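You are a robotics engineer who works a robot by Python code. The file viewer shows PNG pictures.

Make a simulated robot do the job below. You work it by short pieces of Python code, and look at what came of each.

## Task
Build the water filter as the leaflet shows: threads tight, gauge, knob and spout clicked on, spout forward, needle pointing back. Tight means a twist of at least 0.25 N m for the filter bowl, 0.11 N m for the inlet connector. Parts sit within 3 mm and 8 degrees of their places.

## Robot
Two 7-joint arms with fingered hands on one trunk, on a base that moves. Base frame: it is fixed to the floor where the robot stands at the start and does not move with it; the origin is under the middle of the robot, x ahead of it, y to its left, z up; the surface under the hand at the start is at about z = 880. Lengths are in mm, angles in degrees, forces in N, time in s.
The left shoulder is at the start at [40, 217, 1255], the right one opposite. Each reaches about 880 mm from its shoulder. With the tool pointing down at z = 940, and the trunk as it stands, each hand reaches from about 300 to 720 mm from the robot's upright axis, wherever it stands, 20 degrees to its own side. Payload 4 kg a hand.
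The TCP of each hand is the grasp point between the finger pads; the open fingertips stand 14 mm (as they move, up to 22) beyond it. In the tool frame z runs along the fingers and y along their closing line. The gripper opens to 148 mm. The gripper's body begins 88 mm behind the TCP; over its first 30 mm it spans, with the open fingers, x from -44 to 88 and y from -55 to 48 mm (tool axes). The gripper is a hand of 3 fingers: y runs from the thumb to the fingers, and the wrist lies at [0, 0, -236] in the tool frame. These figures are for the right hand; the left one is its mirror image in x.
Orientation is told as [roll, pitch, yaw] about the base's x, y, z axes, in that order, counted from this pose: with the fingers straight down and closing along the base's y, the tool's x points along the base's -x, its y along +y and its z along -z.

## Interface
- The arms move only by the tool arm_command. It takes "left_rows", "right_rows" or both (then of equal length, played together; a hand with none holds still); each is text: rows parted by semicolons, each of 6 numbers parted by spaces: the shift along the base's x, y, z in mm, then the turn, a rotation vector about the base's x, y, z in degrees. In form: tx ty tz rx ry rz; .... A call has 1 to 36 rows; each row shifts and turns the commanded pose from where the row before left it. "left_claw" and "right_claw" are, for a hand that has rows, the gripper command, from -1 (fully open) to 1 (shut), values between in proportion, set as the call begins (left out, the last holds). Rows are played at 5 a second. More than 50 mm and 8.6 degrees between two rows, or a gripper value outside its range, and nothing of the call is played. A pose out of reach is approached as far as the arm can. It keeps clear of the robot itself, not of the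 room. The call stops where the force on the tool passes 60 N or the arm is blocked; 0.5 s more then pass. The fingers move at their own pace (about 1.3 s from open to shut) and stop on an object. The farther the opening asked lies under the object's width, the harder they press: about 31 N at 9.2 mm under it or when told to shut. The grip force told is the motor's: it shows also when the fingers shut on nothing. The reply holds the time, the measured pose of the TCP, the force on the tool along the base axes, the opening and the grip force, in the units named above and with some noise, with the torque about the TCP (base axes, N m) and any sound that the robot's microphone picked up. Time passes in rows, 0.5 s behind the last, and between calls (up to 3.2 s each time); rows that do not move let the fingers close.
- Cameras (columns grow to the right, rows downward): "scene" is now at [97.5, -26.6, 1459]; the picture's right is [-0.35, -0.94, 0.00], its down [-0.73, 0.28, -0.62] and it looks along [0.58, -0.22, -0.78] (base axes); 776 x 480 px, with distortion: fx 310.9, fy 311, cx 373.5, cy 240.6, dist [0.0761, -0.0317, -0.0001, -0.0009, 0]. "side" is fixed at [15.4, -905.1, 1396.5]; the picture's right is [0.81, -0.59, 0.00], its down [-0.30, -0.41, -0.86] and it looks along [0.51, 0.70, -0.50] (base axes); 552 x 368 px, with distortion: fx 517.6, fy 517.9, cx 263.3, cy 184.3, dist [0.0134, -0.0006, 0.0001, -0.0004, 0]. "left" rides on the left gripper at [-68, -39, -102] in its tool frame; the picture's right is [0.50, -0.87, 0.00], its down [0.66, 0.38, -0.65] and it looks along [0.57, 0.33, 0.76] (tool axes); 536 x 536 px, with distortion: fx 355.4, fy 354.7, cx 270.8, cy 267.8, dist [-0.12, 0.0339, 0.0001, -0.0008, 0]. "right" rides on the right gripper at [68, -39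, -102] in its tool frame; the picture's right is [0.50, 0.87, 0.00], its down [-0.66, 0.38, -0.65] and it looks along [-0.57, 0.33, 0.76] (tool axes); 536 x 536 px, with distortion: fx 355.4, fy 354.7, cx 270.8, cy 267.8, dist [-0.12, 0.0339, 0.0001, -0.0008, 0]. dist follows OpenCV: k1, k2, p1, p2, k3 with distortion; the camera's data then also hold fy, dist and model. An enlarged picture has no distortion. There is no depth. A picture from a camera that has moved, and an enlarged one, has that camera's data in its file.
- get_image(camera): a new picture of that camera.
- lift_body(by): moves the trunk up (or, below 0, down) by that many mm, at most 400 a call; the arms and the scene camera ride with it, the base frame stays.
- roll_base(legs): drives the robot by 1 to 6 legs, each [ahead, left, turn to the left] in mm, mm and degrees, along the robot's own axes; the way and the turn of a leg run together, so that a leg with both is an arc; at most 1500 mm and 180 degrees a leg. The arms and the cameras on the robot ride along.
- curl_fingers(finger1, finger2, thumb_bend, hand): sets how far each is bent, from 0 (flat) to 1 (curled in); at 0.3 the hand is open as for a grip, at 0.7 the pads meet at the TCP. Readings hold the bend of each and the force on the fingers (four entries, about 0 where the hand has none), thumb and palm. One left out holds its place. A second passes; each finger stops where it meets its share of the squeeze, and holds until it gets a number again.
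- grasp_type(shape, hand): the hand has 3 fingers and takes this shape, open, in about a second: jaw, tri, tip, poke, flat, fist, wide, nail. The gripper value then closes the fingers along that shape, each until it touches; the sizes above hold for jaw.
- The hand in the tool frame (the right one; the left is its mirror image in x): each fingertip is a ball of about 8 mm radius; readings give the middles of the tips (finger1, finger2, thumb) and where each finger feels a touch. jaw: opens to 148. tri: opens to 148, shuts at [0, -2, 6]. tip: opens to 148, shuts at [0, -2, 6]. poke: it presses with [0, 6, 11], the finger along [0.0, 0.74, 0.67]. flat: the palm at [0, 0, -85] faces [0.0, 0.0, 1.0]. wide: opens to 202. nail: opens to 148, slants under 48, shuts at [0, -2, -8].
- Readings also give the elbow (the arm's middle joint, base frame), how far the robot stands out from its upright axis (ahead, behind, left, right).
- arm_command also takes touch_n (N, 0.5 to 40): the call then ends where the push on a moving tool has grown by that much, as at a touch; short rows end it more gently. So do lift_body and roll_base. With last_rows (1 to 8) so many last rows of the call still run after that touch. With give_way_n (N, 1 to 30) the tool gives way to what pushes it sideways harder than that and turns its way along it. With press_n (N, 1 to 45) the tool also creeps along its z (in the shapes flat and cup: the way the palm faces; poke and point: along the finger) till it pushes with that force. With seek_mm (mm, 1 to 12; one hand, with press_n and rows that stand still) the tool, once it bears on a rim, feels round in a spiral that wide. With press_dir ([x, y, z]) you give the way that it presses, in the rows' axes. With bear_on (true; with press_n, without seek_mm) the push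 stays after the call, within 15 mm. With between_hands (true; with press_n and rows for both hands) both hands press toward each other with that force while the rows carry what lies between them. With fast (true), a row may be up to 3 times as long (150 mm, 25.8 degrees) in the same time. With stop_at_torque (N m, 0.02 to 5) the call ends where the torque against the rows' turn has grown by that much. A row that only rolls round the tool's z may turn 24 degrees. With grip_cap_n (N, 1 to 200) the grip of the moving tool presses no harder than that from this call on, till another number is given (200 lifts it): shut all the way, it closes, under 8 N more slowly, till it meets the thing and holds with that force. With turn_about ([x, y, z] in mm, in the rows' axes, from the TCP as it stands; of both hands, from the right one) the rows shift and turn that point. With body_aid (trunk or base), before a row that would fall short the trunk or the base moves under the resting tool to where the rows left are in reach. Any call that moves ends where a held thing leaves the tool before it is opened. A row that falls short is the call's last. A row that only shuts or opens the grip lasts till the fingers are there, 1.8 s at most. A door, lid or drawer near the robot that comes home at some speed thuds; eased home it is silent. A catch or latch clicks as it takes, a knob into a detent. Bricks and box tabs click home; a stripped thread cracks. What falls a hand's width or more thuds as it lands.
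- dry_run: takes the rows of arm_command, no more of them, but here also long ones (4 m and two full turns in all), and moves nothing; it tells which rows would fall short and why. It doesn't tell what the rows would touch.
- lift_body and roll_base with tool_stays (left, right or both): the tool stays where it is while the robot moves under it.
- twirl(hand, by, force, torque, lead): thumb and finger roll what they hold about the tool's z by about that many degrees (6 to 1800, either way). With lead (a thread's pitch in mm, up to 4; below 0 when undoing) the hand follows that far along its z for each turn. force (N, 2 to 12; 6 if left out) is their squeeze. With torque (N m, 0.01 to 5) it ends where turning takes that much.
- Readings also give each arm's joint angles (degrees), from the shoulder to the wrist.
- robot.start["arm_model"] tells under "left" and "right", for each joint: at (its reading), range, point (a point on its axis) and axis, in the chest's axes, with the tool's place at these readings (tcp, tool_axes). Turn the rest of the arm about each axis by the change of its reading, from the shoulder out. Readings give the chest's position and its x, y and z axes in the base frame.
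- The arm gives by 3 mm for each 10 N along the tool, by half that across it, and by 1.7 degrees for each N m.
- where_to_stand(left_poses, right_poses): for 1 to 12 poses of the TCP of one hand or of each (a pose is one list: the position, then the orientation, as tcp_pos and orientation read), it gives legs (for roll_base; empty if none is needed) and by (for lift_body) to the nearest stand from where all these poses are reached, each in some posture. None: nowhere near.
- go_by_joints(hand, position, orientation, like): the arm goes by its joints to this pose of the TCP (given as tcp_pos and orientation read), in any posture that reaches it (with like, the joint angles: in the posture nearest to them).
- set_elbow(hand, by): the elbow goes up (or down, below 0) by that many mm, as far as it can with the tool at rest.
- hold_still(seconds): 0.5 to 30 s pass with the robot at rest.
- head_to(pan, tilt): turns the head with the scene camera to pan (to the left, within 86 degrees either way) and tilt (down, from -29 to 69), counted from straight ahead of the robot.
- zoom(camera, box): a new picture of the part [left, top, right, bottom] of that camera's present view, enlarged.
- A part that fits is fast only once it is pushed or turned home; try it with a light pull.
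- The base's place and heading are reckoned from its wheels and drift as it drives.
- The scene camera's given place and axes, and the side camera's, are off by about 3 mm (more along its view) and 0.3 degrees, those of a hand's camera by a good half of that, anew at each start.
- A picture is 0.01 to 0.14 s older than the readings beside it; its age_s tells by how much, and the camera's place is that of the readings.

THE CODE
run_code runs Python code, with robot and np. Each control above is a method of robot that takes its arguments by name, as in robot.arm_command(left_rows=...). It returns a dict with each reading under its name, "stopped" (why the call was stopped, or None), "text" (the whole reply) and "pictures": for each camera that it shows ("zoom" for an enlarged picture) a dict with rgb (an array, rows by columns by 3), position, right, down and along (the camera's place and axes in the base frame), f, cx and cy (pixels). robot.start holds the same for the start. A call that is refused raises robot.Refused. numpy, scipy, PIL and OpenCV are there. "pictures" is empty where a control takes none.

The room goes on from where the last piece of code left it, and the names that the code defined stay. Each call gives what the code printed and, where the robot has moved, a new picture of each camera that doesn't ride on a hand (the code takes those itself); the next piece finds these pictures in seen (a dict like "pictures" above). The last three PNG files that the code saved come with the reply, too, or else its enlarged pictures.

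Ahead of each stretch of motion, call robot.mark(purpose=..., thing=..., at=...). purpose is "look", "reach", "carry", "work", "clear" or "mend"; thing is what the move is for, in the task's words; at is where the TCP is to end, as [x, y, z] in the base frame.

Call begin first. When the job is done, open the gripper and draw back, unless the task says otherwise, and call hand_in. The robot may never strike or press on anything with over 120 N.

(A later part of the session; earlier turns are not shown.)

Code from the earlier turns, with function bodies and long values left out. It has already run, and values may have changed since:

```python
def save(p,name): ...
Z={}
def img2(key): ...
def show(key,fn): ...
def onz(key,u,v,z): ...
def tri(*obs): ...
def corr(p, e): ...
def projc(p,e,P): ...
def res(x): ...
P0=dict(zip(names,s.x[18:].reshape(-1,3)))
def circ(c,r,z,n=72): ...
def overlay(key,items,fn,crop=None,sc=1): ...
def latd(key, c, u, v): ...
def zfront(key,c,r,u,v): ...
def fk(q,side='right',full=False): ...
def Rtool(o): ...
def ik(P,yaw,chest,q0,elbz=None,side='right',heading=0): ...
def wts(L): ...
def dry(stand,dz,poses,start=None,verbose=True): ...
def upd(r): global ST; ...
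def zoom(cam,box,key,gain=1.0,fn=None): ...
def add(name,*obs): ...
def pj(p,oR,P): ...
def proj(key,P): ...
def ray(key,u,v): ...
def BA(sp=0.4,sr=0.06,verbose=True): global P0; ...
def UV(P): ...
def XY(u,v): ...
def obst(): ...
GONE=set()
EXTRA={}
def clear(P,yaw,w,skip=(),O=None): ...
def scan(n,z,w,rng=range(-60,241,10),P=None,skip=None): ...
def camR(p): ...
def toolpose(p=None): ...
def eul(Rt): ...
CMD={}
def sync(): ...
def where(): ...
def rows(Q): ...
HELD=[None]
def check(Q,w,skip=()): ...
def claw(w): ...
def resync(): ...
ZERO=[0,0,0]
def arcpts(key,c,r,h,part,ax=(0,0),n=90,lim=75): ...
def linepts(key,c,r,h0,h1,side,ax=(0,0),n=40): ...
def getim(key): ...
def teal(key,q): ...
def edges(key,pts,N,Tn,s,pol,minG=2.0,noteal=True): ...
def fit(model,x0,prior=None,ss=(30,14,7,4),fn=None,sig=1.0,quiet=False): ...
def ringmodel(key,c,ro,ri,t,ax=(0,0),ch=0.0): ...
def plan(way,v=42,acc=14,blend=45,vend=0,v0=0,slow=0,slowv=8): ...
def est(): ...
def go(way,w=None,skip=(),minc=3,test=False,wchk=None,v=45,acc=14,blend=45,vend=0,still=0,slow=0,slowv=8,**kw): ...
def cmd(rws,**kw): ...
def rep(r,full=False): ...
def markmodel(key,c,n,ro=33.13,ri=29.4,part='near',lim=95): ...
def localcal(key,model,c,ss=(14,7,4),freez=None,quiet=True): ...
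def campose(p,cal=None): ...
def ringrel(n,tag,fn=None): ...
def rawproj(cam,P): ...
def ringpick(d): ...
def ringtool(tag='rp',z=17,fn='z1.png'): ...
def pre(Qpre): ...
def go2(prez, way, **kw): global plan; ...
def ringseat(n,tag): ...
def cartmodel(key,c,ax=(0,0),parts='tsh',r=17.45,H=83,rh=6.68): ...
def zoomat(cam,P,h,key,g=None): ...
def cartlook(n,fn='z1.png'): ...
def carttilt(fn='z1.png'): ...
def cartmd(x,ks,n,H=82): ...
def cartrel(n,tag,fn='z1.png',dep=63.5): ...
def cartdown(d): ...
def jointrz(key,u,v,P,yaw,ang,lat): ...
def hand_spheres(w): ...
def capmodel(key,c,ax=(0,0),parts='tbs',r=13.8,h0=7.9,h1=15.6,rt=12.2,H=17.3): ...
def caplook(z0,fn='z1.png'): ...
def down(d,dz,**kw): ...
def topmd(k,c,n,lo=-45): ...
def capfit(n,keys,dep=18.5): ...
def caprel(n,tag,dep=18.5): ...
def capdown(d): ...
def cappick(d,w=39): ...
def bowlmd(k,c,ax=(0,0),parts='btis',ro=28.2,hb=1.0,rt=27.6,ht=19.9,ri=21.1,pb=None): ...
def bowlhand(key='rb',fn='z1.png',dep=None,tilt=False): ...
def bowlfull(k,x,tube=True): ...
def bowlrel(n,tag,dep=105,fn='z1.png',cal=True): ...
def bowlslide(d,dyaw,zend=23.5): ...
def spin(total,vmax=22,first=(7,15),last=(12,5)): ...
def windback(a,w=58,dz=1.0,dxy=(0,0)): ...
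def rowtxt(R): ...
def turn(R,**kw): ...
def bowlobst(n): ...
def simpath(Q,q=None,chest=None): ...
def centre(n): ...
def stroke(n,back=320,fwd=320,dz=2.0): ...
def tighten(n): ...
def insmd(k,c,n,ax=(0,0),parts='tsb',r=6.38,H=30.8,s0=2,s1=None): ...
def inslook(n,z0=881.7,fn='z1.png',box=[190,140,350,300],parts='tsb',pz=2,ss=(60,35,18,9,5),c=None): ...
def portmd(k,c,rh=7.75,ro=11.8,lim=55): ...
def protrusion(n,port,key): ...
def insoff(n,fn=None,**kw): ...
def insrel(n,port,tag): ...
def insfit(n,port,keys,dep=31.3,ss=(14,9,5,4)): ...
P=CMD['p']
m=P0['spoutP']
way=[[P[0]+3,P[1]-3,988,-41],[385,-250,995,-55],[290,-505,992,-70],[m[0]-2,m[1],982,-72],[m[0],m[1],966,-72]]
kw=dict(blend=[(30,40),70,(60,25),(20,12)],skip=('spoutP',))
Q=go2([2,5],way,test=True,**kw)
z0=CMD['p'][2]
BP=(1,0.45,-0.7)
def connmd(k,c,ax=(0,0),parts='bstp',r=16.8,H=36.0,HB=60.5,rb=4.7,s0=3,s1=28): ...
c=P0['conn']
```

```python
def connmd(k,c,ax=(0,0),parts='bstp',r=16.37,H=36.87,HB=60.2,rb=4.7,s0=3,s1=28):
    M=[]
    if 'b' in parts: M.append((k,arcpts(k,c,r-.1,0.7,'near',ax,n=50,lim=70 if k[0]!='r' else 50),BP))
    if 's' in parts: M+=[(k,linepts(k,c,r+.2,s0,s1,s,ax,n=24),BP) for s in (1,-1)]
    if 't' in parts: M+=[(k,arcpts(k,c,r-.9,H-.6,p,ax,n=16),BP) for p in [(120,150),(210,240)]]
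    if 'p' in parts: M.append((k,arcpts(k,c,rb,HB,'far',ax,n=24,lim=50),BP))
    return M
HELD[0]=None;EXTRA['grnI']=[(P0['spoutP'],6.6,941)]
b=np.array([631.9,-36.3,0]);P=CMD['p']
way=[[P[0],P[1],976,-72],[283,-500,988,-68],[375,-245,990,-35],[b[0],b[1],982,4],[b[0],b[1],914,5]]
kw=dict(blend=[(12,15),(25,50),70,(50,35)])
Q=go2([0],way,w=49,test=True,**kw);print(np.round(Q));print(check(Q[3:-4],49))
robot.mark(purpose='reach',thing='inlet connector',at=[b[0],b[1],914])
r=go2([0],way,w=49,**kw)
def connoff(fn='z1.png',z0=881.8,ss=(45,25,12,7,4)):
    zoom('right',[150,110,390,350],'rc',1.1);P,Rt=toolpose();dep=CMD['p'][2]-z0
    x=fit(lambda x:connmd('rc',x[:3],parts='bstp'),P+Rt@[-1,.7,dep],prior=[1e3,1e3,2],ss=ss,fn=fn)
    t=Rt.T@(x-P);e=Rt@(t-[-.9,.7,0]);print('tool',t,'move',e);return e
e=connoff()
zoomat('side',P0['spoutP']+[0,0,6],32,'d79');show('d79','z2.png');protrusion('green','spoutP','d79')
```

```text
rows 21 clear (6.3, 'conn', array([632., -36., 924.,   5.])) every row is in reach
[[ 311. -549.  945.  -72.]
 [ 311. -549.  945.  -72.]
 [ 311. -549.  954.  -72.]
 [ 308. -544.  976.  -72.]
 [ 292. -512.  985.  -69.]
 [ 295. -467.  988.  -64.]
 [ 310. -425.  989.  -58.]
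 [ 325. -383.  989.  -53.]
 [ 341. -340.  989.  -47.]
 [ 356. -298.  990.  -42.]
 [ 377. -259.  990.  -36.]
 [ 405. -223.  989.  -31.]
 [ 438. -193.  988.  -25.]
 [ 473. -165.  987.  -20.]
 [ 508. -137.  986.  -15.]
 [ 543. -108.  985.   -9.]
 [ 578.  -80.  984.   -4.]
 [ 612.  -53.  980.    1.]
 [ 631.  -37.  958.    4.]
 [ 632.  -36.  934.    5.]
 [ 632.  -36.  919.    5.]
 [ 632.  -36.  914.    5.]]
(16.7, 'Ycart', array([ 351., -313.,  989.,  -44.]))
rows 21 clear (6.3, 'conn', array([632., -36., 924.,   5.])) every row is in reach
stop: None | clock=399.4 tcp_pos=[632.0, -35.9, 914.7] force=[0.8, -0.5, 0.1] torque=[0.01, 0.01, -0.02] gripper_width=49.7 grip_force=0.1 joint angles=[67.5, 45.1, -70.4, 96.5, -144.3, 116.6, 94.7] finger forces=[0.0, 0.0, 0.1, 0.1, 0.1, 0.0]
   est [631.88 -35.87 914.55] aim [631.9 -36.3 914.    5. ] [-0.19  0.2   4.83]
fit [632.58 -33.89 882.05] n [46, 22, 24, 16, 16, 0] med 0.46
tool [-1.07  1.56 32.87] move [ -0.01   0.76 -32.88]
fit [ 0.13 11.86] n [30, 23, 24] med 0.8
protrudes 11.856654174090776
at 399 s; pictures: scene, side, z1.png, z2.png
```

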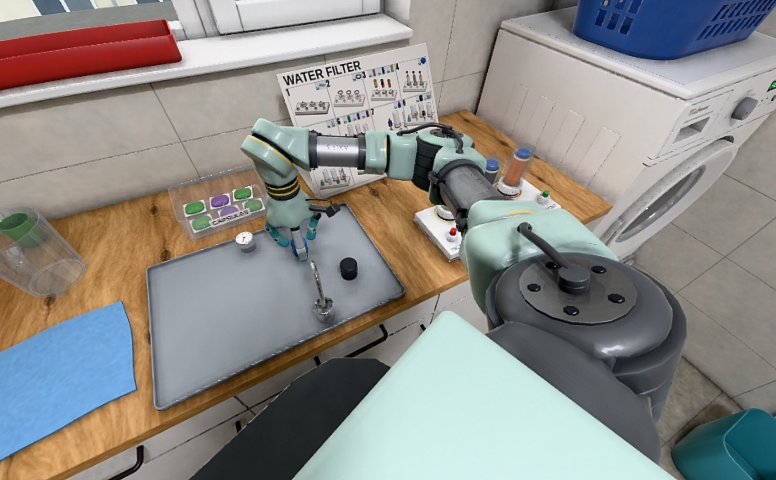

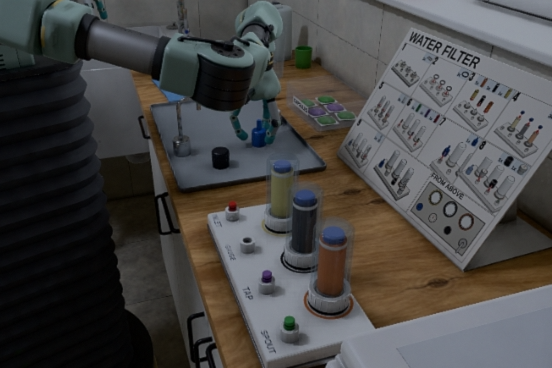

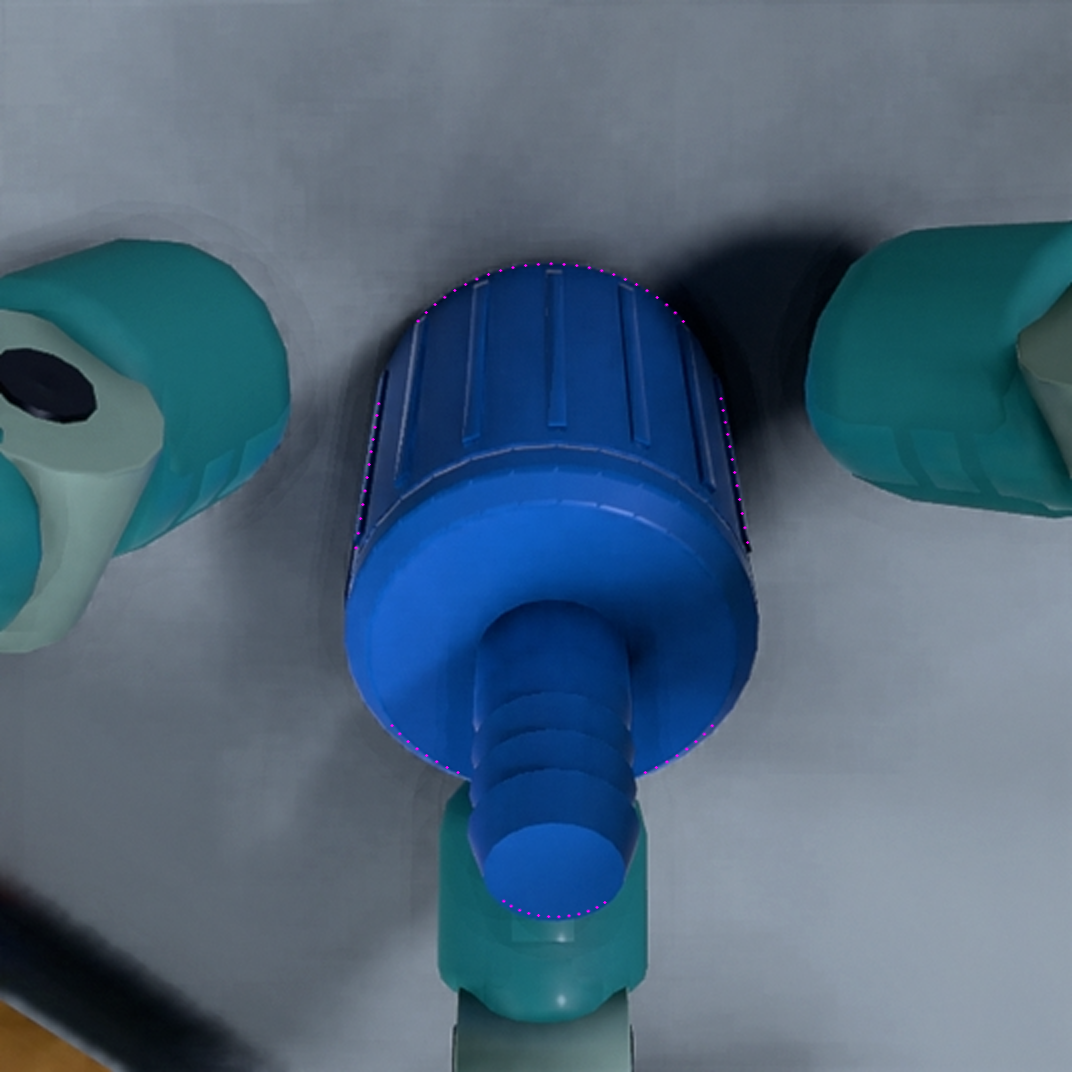

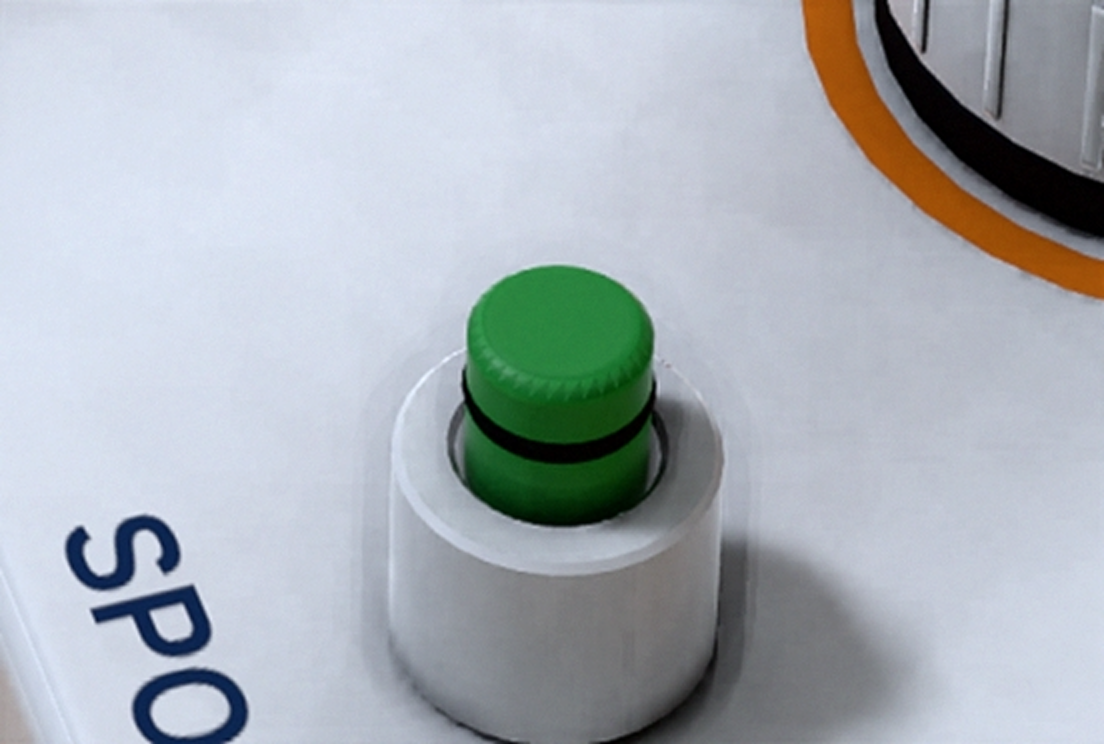

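```python
r=cmd([[0,.6,0]]+[ZERO]*5,right_claw=1,grip_cap_n=10)
e=connoff(ss=(20,12,7,4),fn=None);assert 26<r['right_gripper_width']<33 and r['right_grip_force']>7
GONE.add('conn');HELD[0]=(17,33)
P=CMD['p'];m=P0['inlet']
way=[[P[0],P[1],965,5],[445,-205,992,8],[m[0],m[1],990,12],[m[0],m[1],967,12]]
kw=dict(blend=[(30,50),(80,40),(22,12)],skip=('inlet','redI'))
Q=go2([2,5],way,test=True,**kw);print(np.round(Q))
```

```text
stop: None | clock=401.8 tcp_pos=[631.5, -34.4, 914.9] force=[-0.7, 0.2, 0.1] torque=[0.0, -0.03, 0.01] gripper_width=29.1 grip_force=9.7 joint angles=[67.6, 45.0, -70.4, 96.5, -144.3, 116.8, 94.8] finger forces=[8.2, 8.1, 0.0, 0.0, 8.5, 0.0]
   extra: {'right_mean force': [0.24, 0.2, -0.02], 'right_touch': [[14.9, 7.6, 5.7], [-13.9, 8.0, 5.3], [0.2, -14.6, 6.2]]}
   at [632.05 -34.93 915.45] [-0.15  0.18  4.81]
fit [632.88 -33.12 882.62] n [41, 1, 0, 16, 16, 0] med 0.45
tool [-0.58  2.4  33.36] move [ -0.56   1.57 -33.36]
rows 15 clear (7.3, 'Ycart', array([ 403., -279.,  987.,   12.])) every row is in reach
[[ 632.  -35.  915.    5.]
 [ 632.  -35.  917.    5.]
 [ 632.  -35.  922.    5.]
 [ 632.  -35.  935.    5.]
 [ 625.  -42.  957.    5.]
 [ 599.  -65.  970.    6.]
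 [ 568.  -93.  974.    6.]
 [ 538. -121.  979.    7.]
 [ 507. -148.  983.    7.]
 [ 477. -177.  987.    8.]
 [ 449. -207.  990.    8.]
 [ 426. -240.  991.   10.]
 [ 410. -267.  990.   11.]
 [ 400. -286.  984.   12.]
 [ 399. -288.  972.   12.]
 [ 399. -288.  967.   12.]]
at 402 s; pictures: scene, side, 970_zoom.png
```

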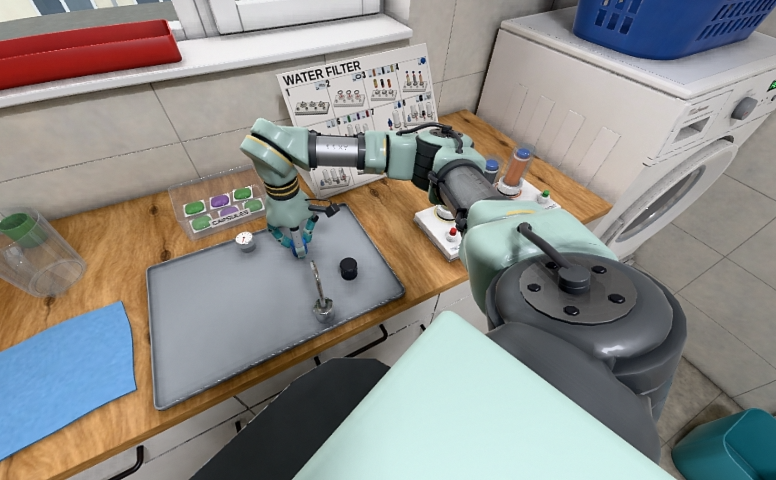

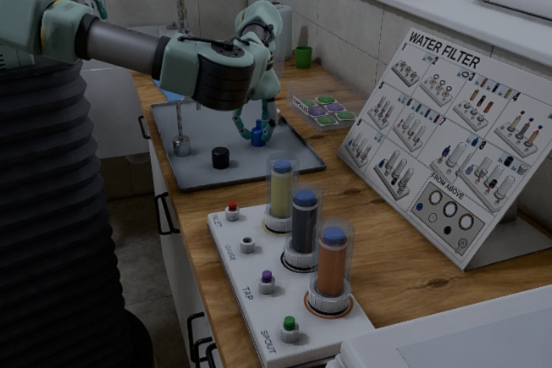

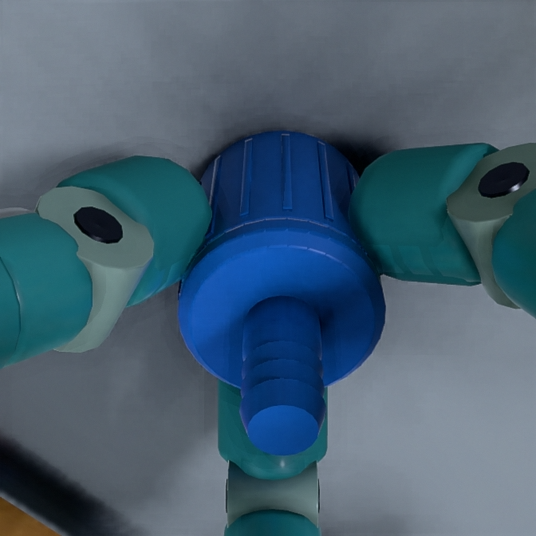

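```python
t=m[:2]+np.array([.3,-.9])
way=[[P[0],P[1],965,5],[445,-205,992,8],[t[0],t[1],990,12],[t[0],t[1],967,12]]
robot.mark(purpose='carry',thing='inlet connector',at=[m[0],m[1],956])
r=go2([2,5],way,**kw)
def connrel(tag,dep=33.3,fn='z1.png',z0=None,tilt=True):
    m=P0['inlet'];P=CMD['p'];keys=[];my=P0['mY']
    for cam,key,h in [('side','d'+tag,52),('scene','s'+tag,48)]:
        zoomat(cam,[(m[0]*2+my[0])/3,(m[1]*2+my[1])/3,935],h,key)
        print(cam,localcal(key,lambda k,c:markmodel(k,c,'pinY',lim=85),my,ss=(12,7,4)),end=' ');keys.append(key)
    print()
    x=fit(lambda x:sum([connmd(k,x[:3],x[3:5],parts='bsp',s1=20) for k in keys],[]),[P[0],P[1],P[2]-dep if z0 is None else z0,0,0],prior=[10,10,10,6,6] if tilt else [10,10,10,.3,.3],ss=(26,14,7,4),fn=fn)
    print('offset',x[:3]-m,'over plate',x[2]-910.8,'tilt',x[3:]);return x[:3]-m,x[3:]
d,tl=connrel('80')
```

```text
rows 15 clear (6.7, 'Ycart', array([ 404., -280.,  987.,   12.])) every row is in reach
stop: None | clock=405.8 tcp_pos=[398.6, -289.9, 965.4] force=[-0.2, 0.5, -1.0] torque=[-0.03, 0.03, 0.02] gripper_width=28.7 grip_force=9.8 joint angles=[58.1, 101.2, -70.3, 119.5, -118.2, 91.9, 70.6] finger forces=[8.0, 7.7, 0.1, 0.0, 8.7, 0.0]
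   extra: {'right_touch': [[14.5, 8.8, 5.5], [-13.7, 7.8, 4.9], [2.1, -15.4, 5.3]]}
   est [ 398.55 -289.54  966.03] aim [ 399.06 -288.54  967.     12.  ] [-0.26 -0.06 12.14]
side [ 0.04 -0.26  0.  ] scene [-0.57  0.22  0.  ] 
fit [ 398.4  -287.53  932.77    1.35   -0.43] n [50, 0, 13, 24, 49, 0, 7, 0] med 0.41
offset [-0.36  0.1   4.14] over plate 21.968800923713275 tilt [ 1.35 -0.43]
at 406 s; pictures: scene, side, z1.png, z1_1.png
```

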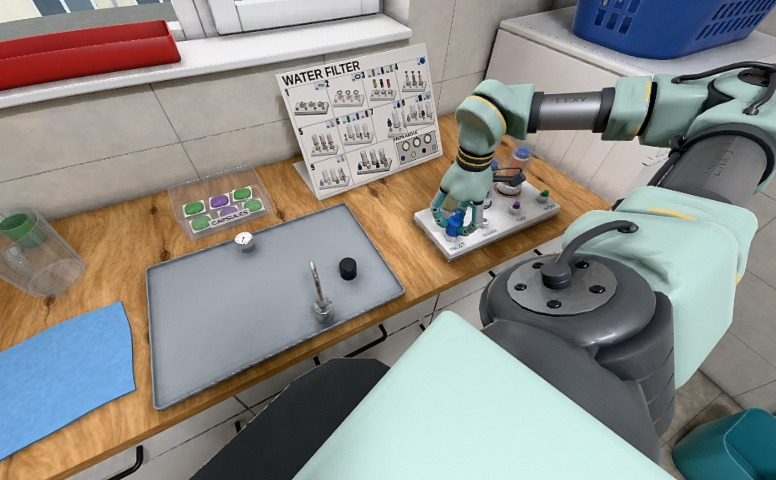

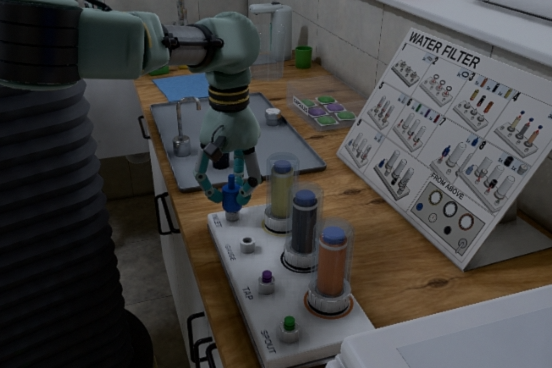

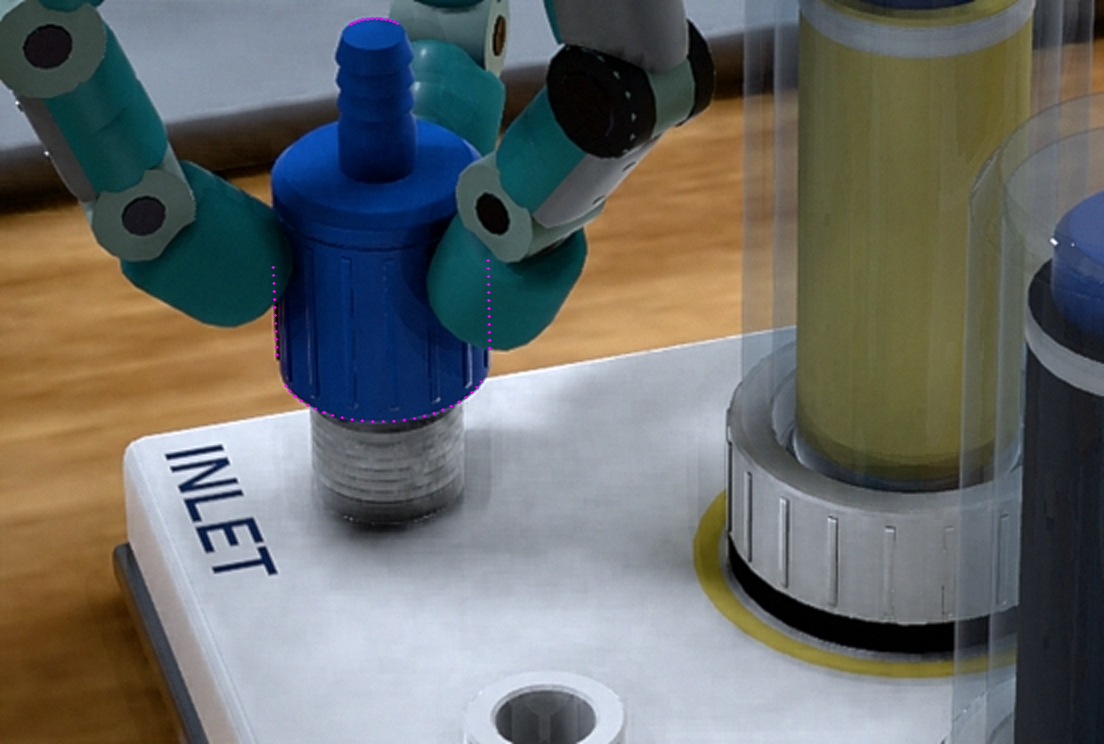

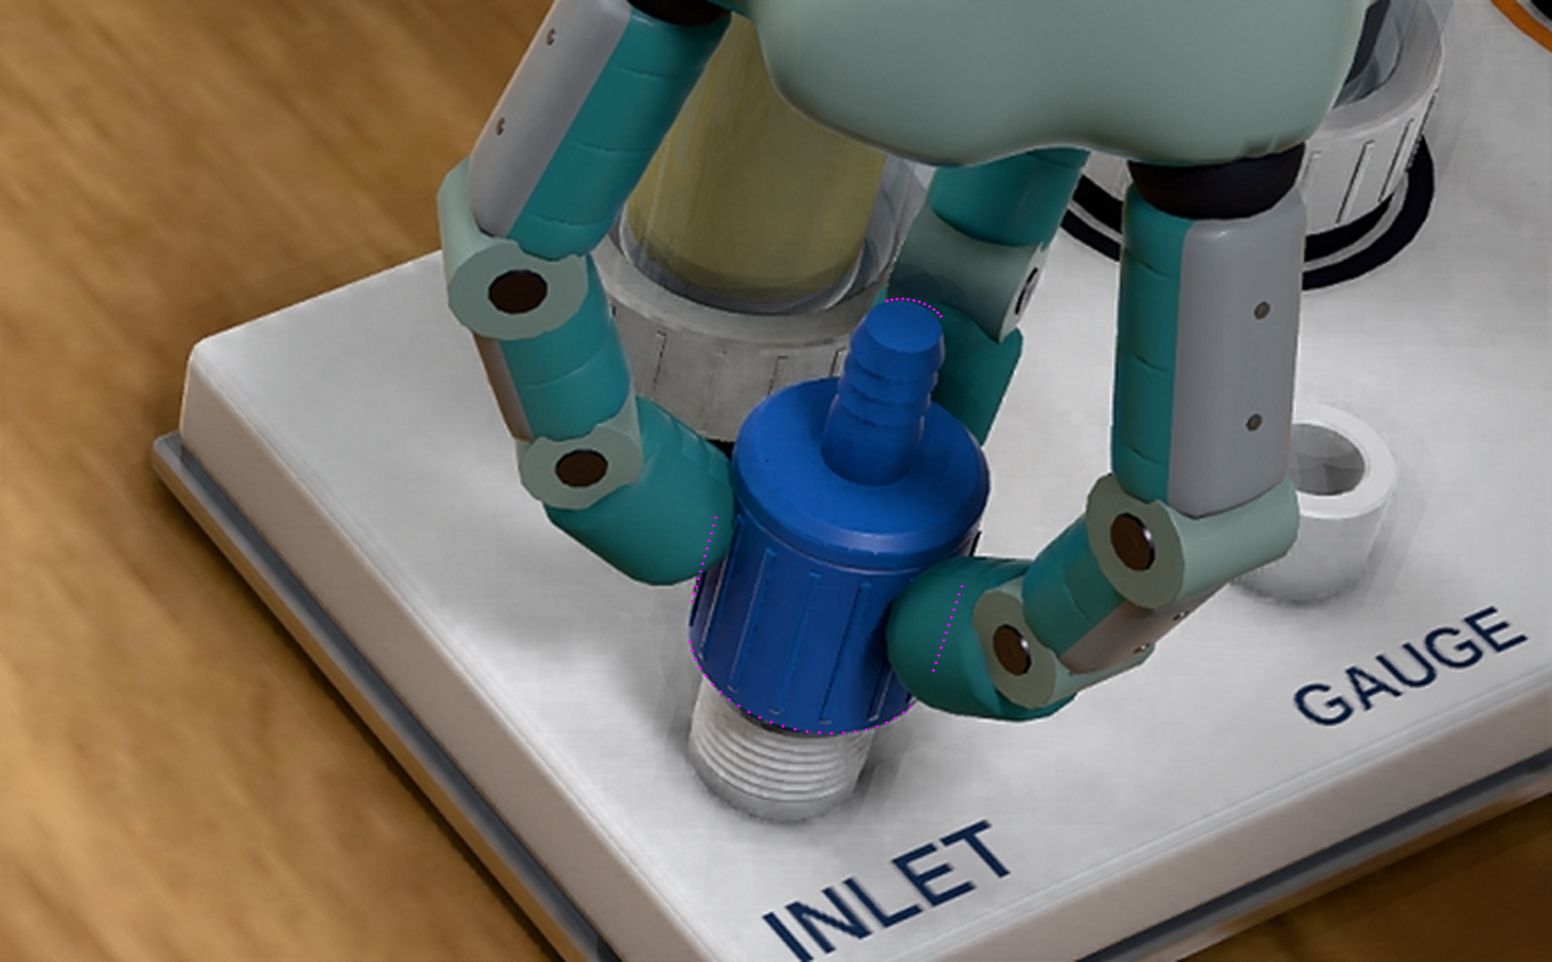

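```python
r=cmd([[.3,-.1,-1.5]]+[[0,0,-1.6]]*9,touch_n=4)
d,tl=connrel('81')
```

```text
stop: None | clock=408.4 tcp_pos=[399.7, -288.6, 949.4] force=[1.4, 0.6, 1.0] torque=[0.02, -0.01, 0.0] gripper_width=28.7 grip_force=9.7 joint angles=[57.2, 100.7, -72.4, 119.2, -118.3, 88.2, 72.3] finger forces=[8.3, 7.6, 0.0, 0.0, 8.7, 0.0]
   extra: {'right_touch': [[16.3, 6.6, 5.2], [-13.4, 7.9, 4.7], [1.5, -14.8, 6.0]]}
   at [ 399.17 -288.89  949.42] [-0.2  -0.14 12.21]
side [ 0.03 -0.25  0.  ] scene [0.61 1.74 0.  ] 
fit [ 397.75 -288.02  918.08    1.58   -1.29] n [50, 0, 12, 24, 47, 0, 2, 0] med 1.14
offset [ -1.01  -0.38 -10.54] over plate 7.279991822068951 tilt [ 1.58 -1.29]
at 408 s; pictures: scene, side, z1.png, z1_1.png
```

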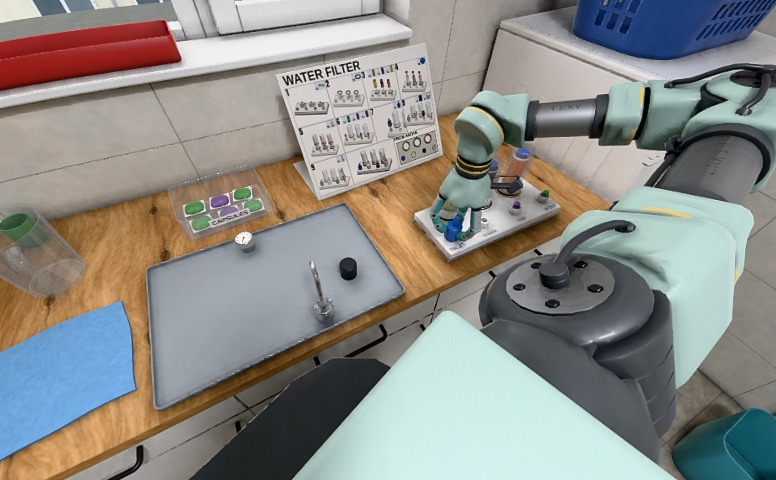

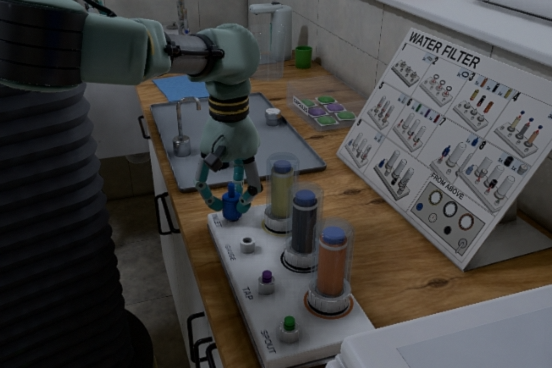

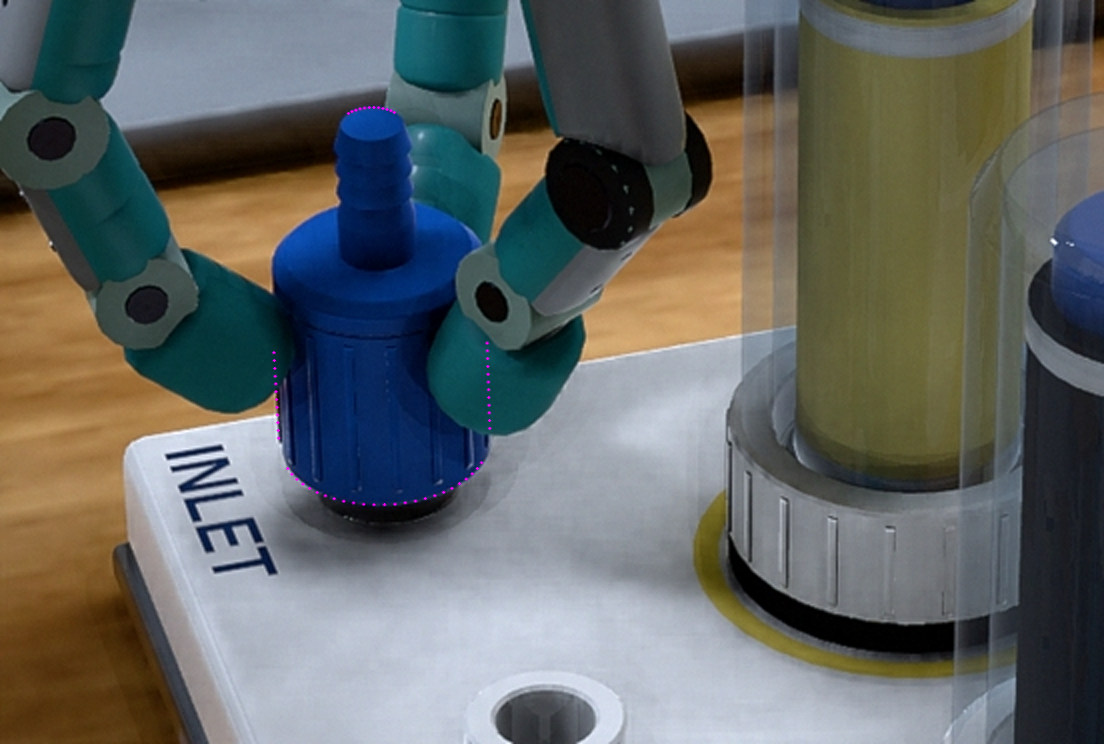

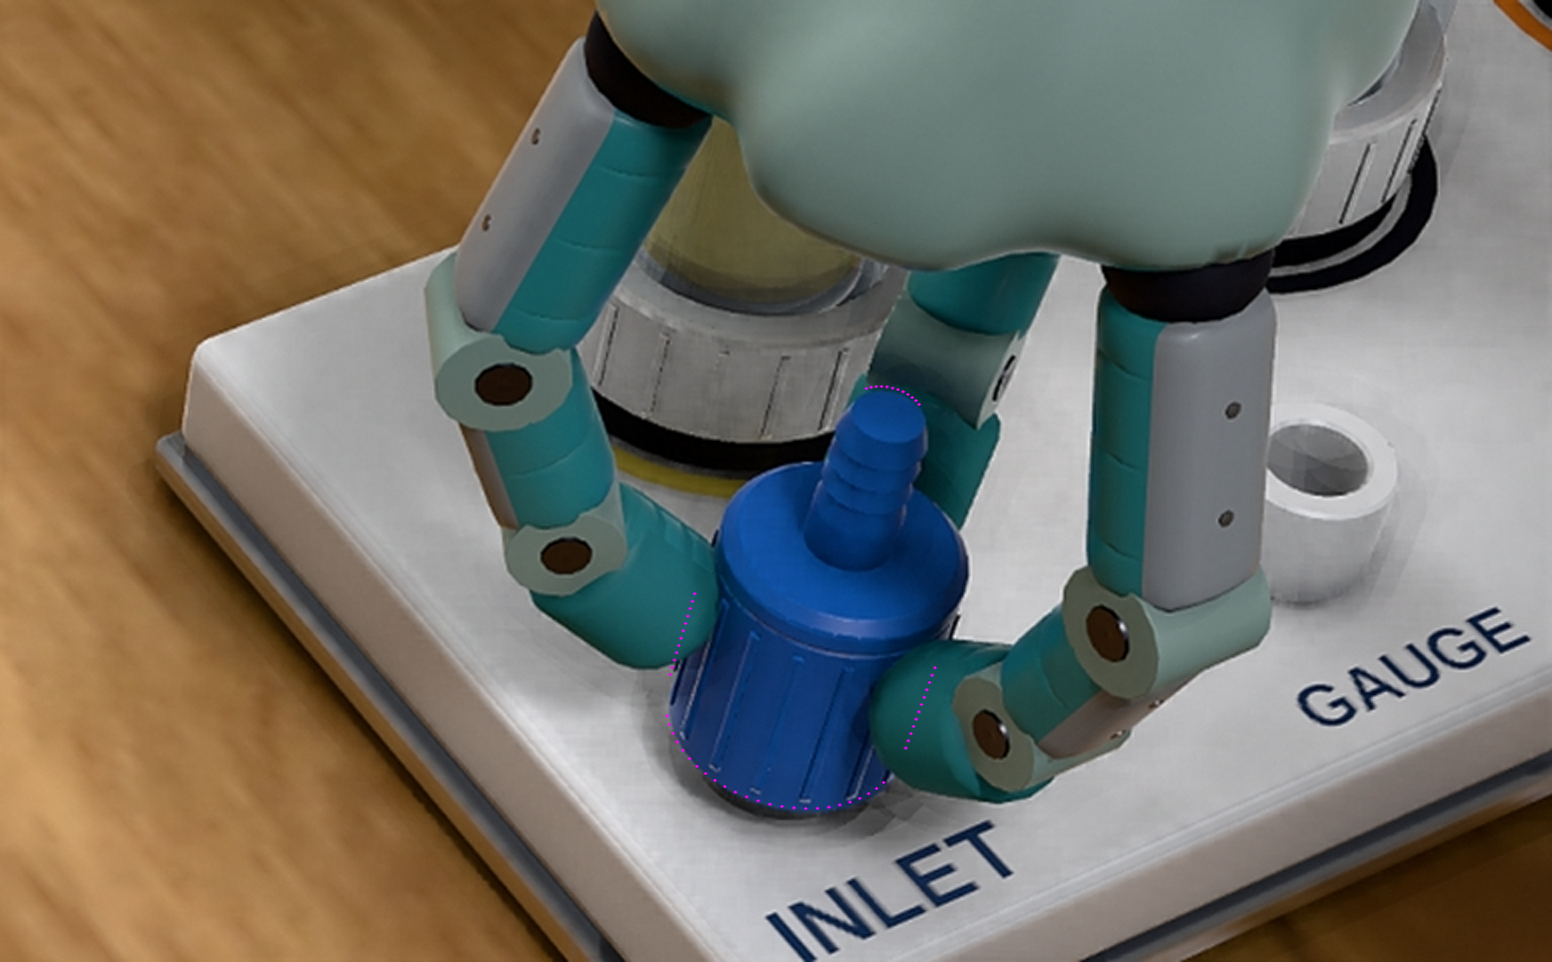

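```python
def connh(tag='x',fn=None,z0=916):
    m=P0['inlet'];key='d'+tag;zoom('side',[195,180,270,230],key,1.8);Z[key]['shot']='L'+key;Z[key]['loc']=-np.array([.04,-.26,0])
    o,_=campose(Z[key]);l=np.array([-(m[1]-o[1]),m[0]-o[0],0]);l/=np.linalg.norm(l)
    x=fit(lambda x:connmd(key,np.r_[m[:2],x[0]]+l*x[1],parts='b'),[z0,0],ss=(22,12,6,4),fn=fn,quiet=True)
    print('   over plate %.2f lateral %.2f'%(x[0]-910.8,x[1]));return x[0]-910.8
h=connh(z0=917)
robot.mark(purpose='work',thing='inlet connector',at=[m[0],m[1],945])
r=turn([ZERO]+[[0,0,0,0,0,-a] for a in [5]+[8.2]*7+[4.6]],press_n=3.5,stop_at_torque=0.09,turn_about=[-.3,1.2,0])
h=connh(fn='z1.png')
zoomat('scene',m+[0,0,40],75,'tmp');show('tmp','z2.png')
```

```text
over plate 6.38 lateral 0.41
stop: None | clock=410.9 tcp_pos=[398.8, -288.1, 948.7] force=[1.3, 1.1, 2.3] torque=[0.0, -0.01, 0.01] gripper_width=29.0 grip_force=9.8 joint angles=[59.2, 100.7, -74.5, 119.3, -118.7, 88.4, 139.4] finger forces=[9.8, 7.9, 0.0, 0.1, 8.7, 0.0]
   extra: {'right_touch': [[15.2, 8.2, 4.8], [-14.3, 8.2, 5.4], [1.4, -14.9, 4.8]]}
   at [ 398.35 -288.33  948.51] [ -0.09  -0.23 -55.03] yaw -55.0 turned -67.2 [30.0, -310.0]
   over plate 5.35 lateral 0.17
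at 411 s; pictures: scene, side, z1.png, z2.png
```

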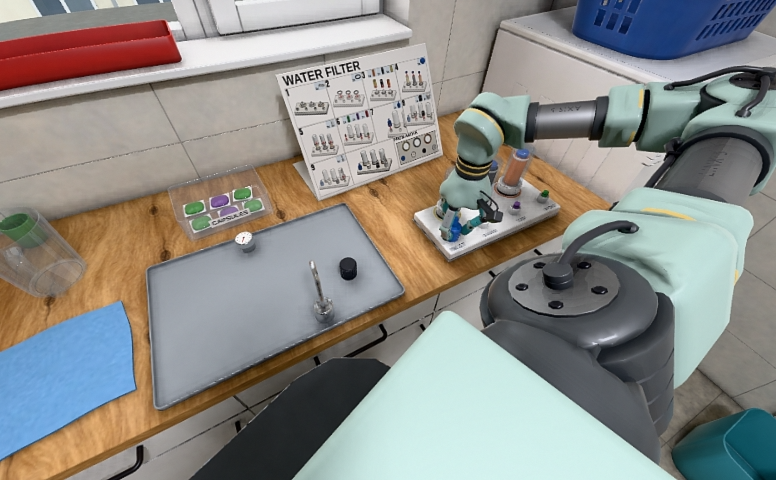

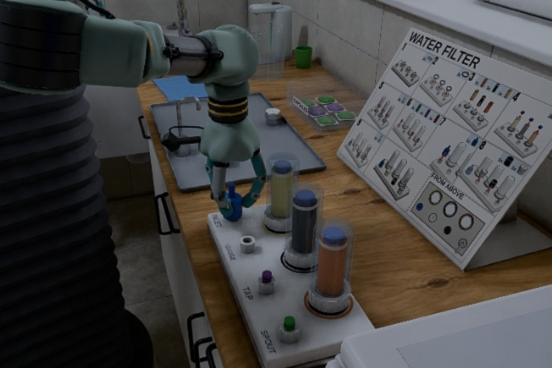

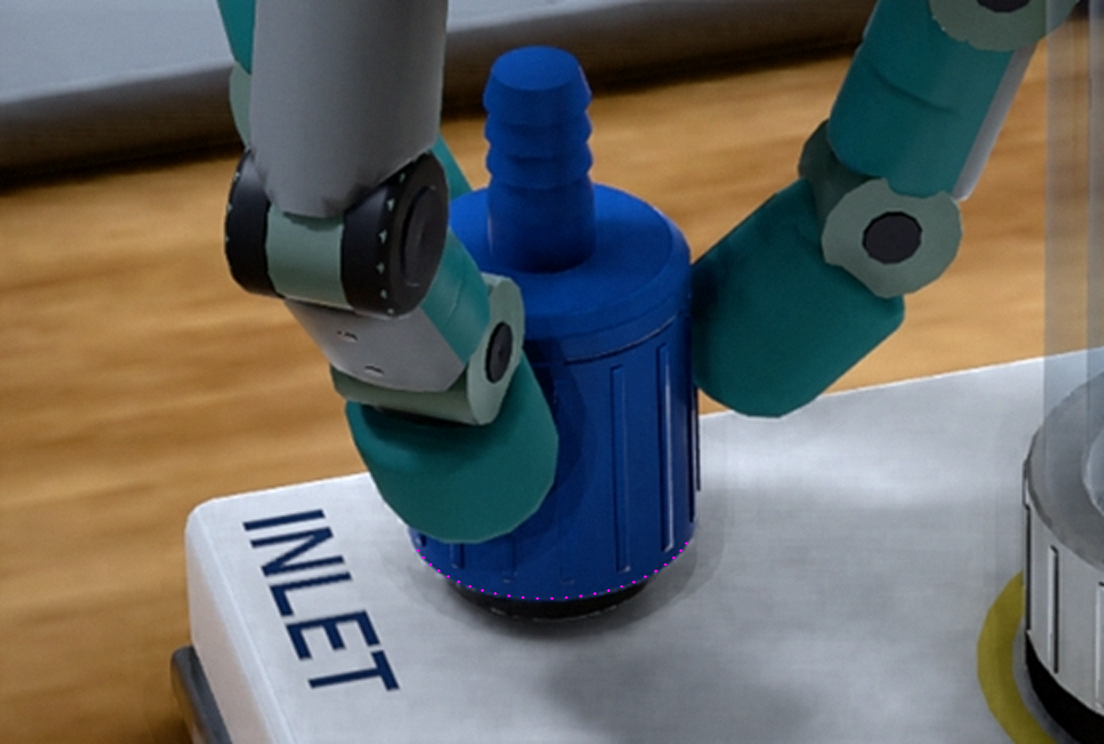

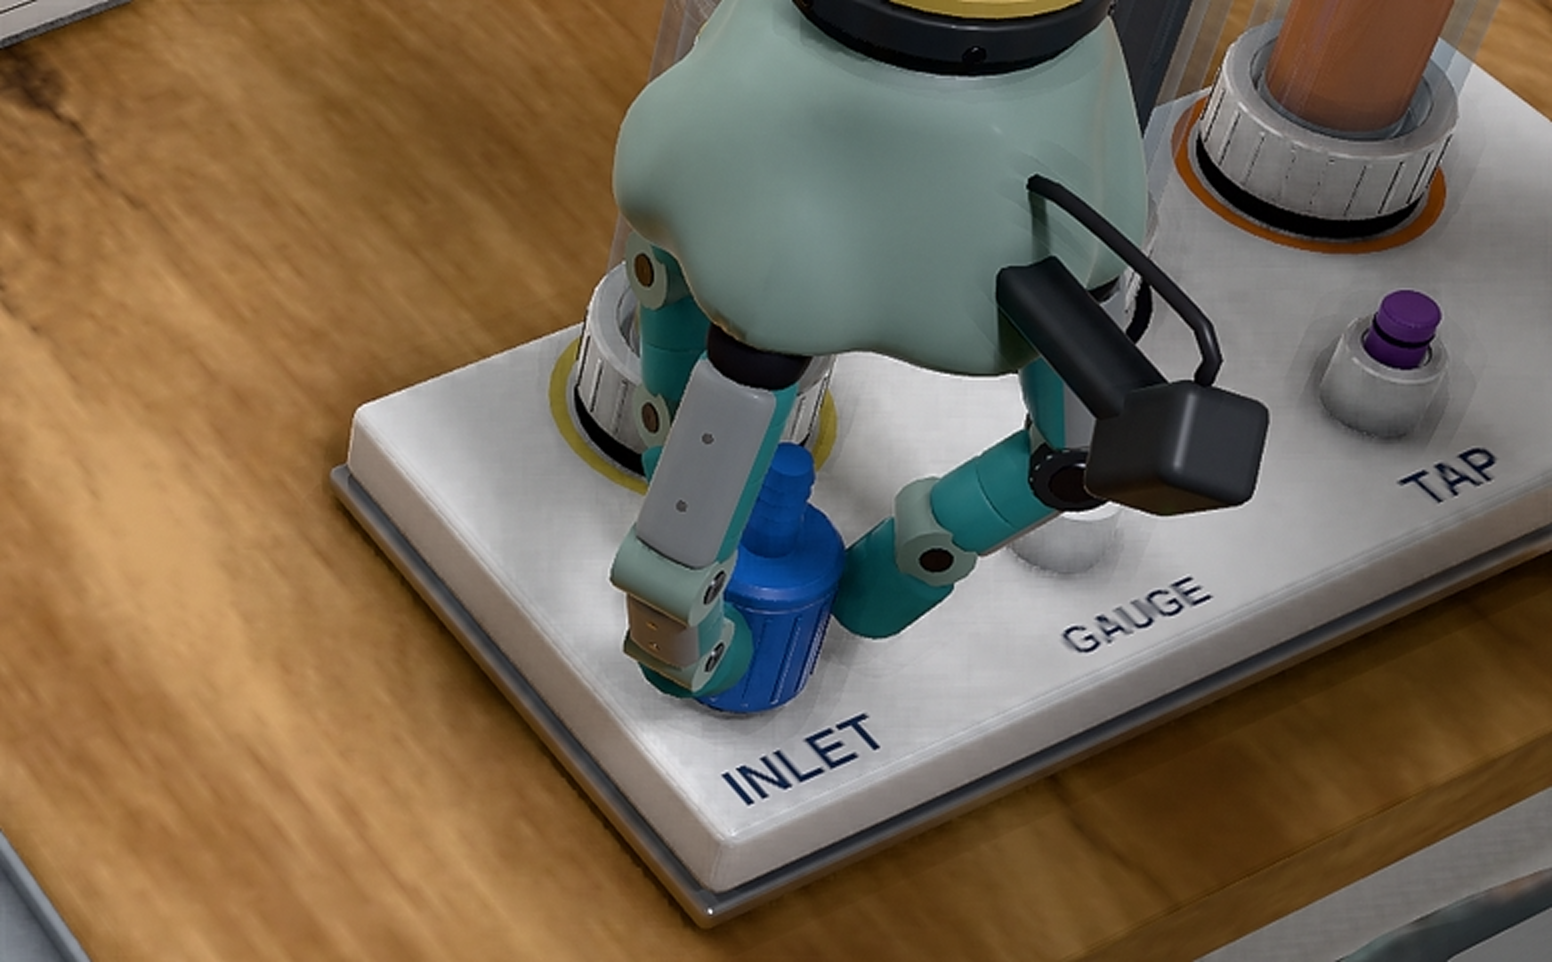

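```python
def cback(to=14,dz=0):
    a=to-CMD['yaw'];e=np.clip((P0['inlet'][:2]-CMD['p'][:2])*.5,-.6,.6)
    w=np.array([8,22,23,16.]);w[1:]*=(a-8)/w[1:].sum()
    R=[[0,0,0,0,0,v] for v in w];R[0][:3]=[e[0],e[1],dz]
    r=robot.arm_command(right_rows=rowtxt([ZERO]+R),right_claw=claw(38.5));upd(r);CMD['yaw']=to;sync();CMD['p']=est()
    print('back',r['stopped'],r['clock'],CMD['p'],round(CMD['yaw'],1),r['right_force'],r['right_gripper_width']);assert not r['stopped']
def cfwd(to=-55,feed=.5,cap=8,tq=.1):
    a=CMD['yaw']-to;w=np.array([8,19,21,15,6.]);w[1:]*=(a-8)/w[1:].sum()
    R=[[0,0,0,0,0,-v] for v in w];R[0][2]=-feed
    return turn([ZERO]+R,right_claw=1,grip_cap_n=cap,stop_at_torque=tq)
for i in range(2):
    cback();r=cfwd();h=connh(z0=910.8+h-.5,fn='z1.png')
    if r['stopped']: break
```

```text
back None 413.1 [ 397.55 -288.14  946.23] 14.3 [-0.2, -0.1, 0.1] 38.2
stop: None | clock=415.4 tcp_pos=[397.9, -287.1, 944.1] force=[2.2, 3.3, 0.5] torque=[0.02, -0.01, 0.06] gripper_width=28.7 grip_force=8.0 joint angles=[57.4, 100.7, -73.5, 119.2, -118.0, 87.4, 140.2] finger forces=[7.3, 8.5, 0.0, 0.0, 5.3, 0.0]
   extra: {'right_touch': [[14.2, 7.9, 6.3], [-14.4, 9.0, 6.1], [-2.1, -15.1, 5.5]]}
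   at [ 397.08 -287.3   945.01] [ -0.2    0.13 -55.39] yaw -55.4 turned -69.7 [30.0, -310.0]
   over plate 5.02 lateral 0.12
back None 417.5 [ 397.77 -288.54  946.42] 14.1 [0.2, -0.5, 0.9] 38.7
stop: None | clock=419.7 tcp_pos=[396.5, -287.8, 944.6] force=[0.7, 1.3, -0.2] torque=[0.02, -0.03, 0.0] gripper_width=27.0 grip_force=7.6 joint angles=[56.9, 100.3, -73.1, 119.0, -118.2, 87.6, 139.5] finger forces=[7.9, 8.2, 0.0, 0.0, 6.8, 0.1]
   extra: {'right_touch': [[14.1, 8.5, 5.9], [-15.9, 7.4, 6.5], [-1.2, -15.0, 5.6]]}
   at [ 397.09 -287.55  945.35] [ -0.23   0.21 -54.81] yaw -54.8 turned -68.9 [30.0, -310.0]
   over plate 4.62 lateral 0.11
at 420 s; pictures: scene, side, z1.png
```

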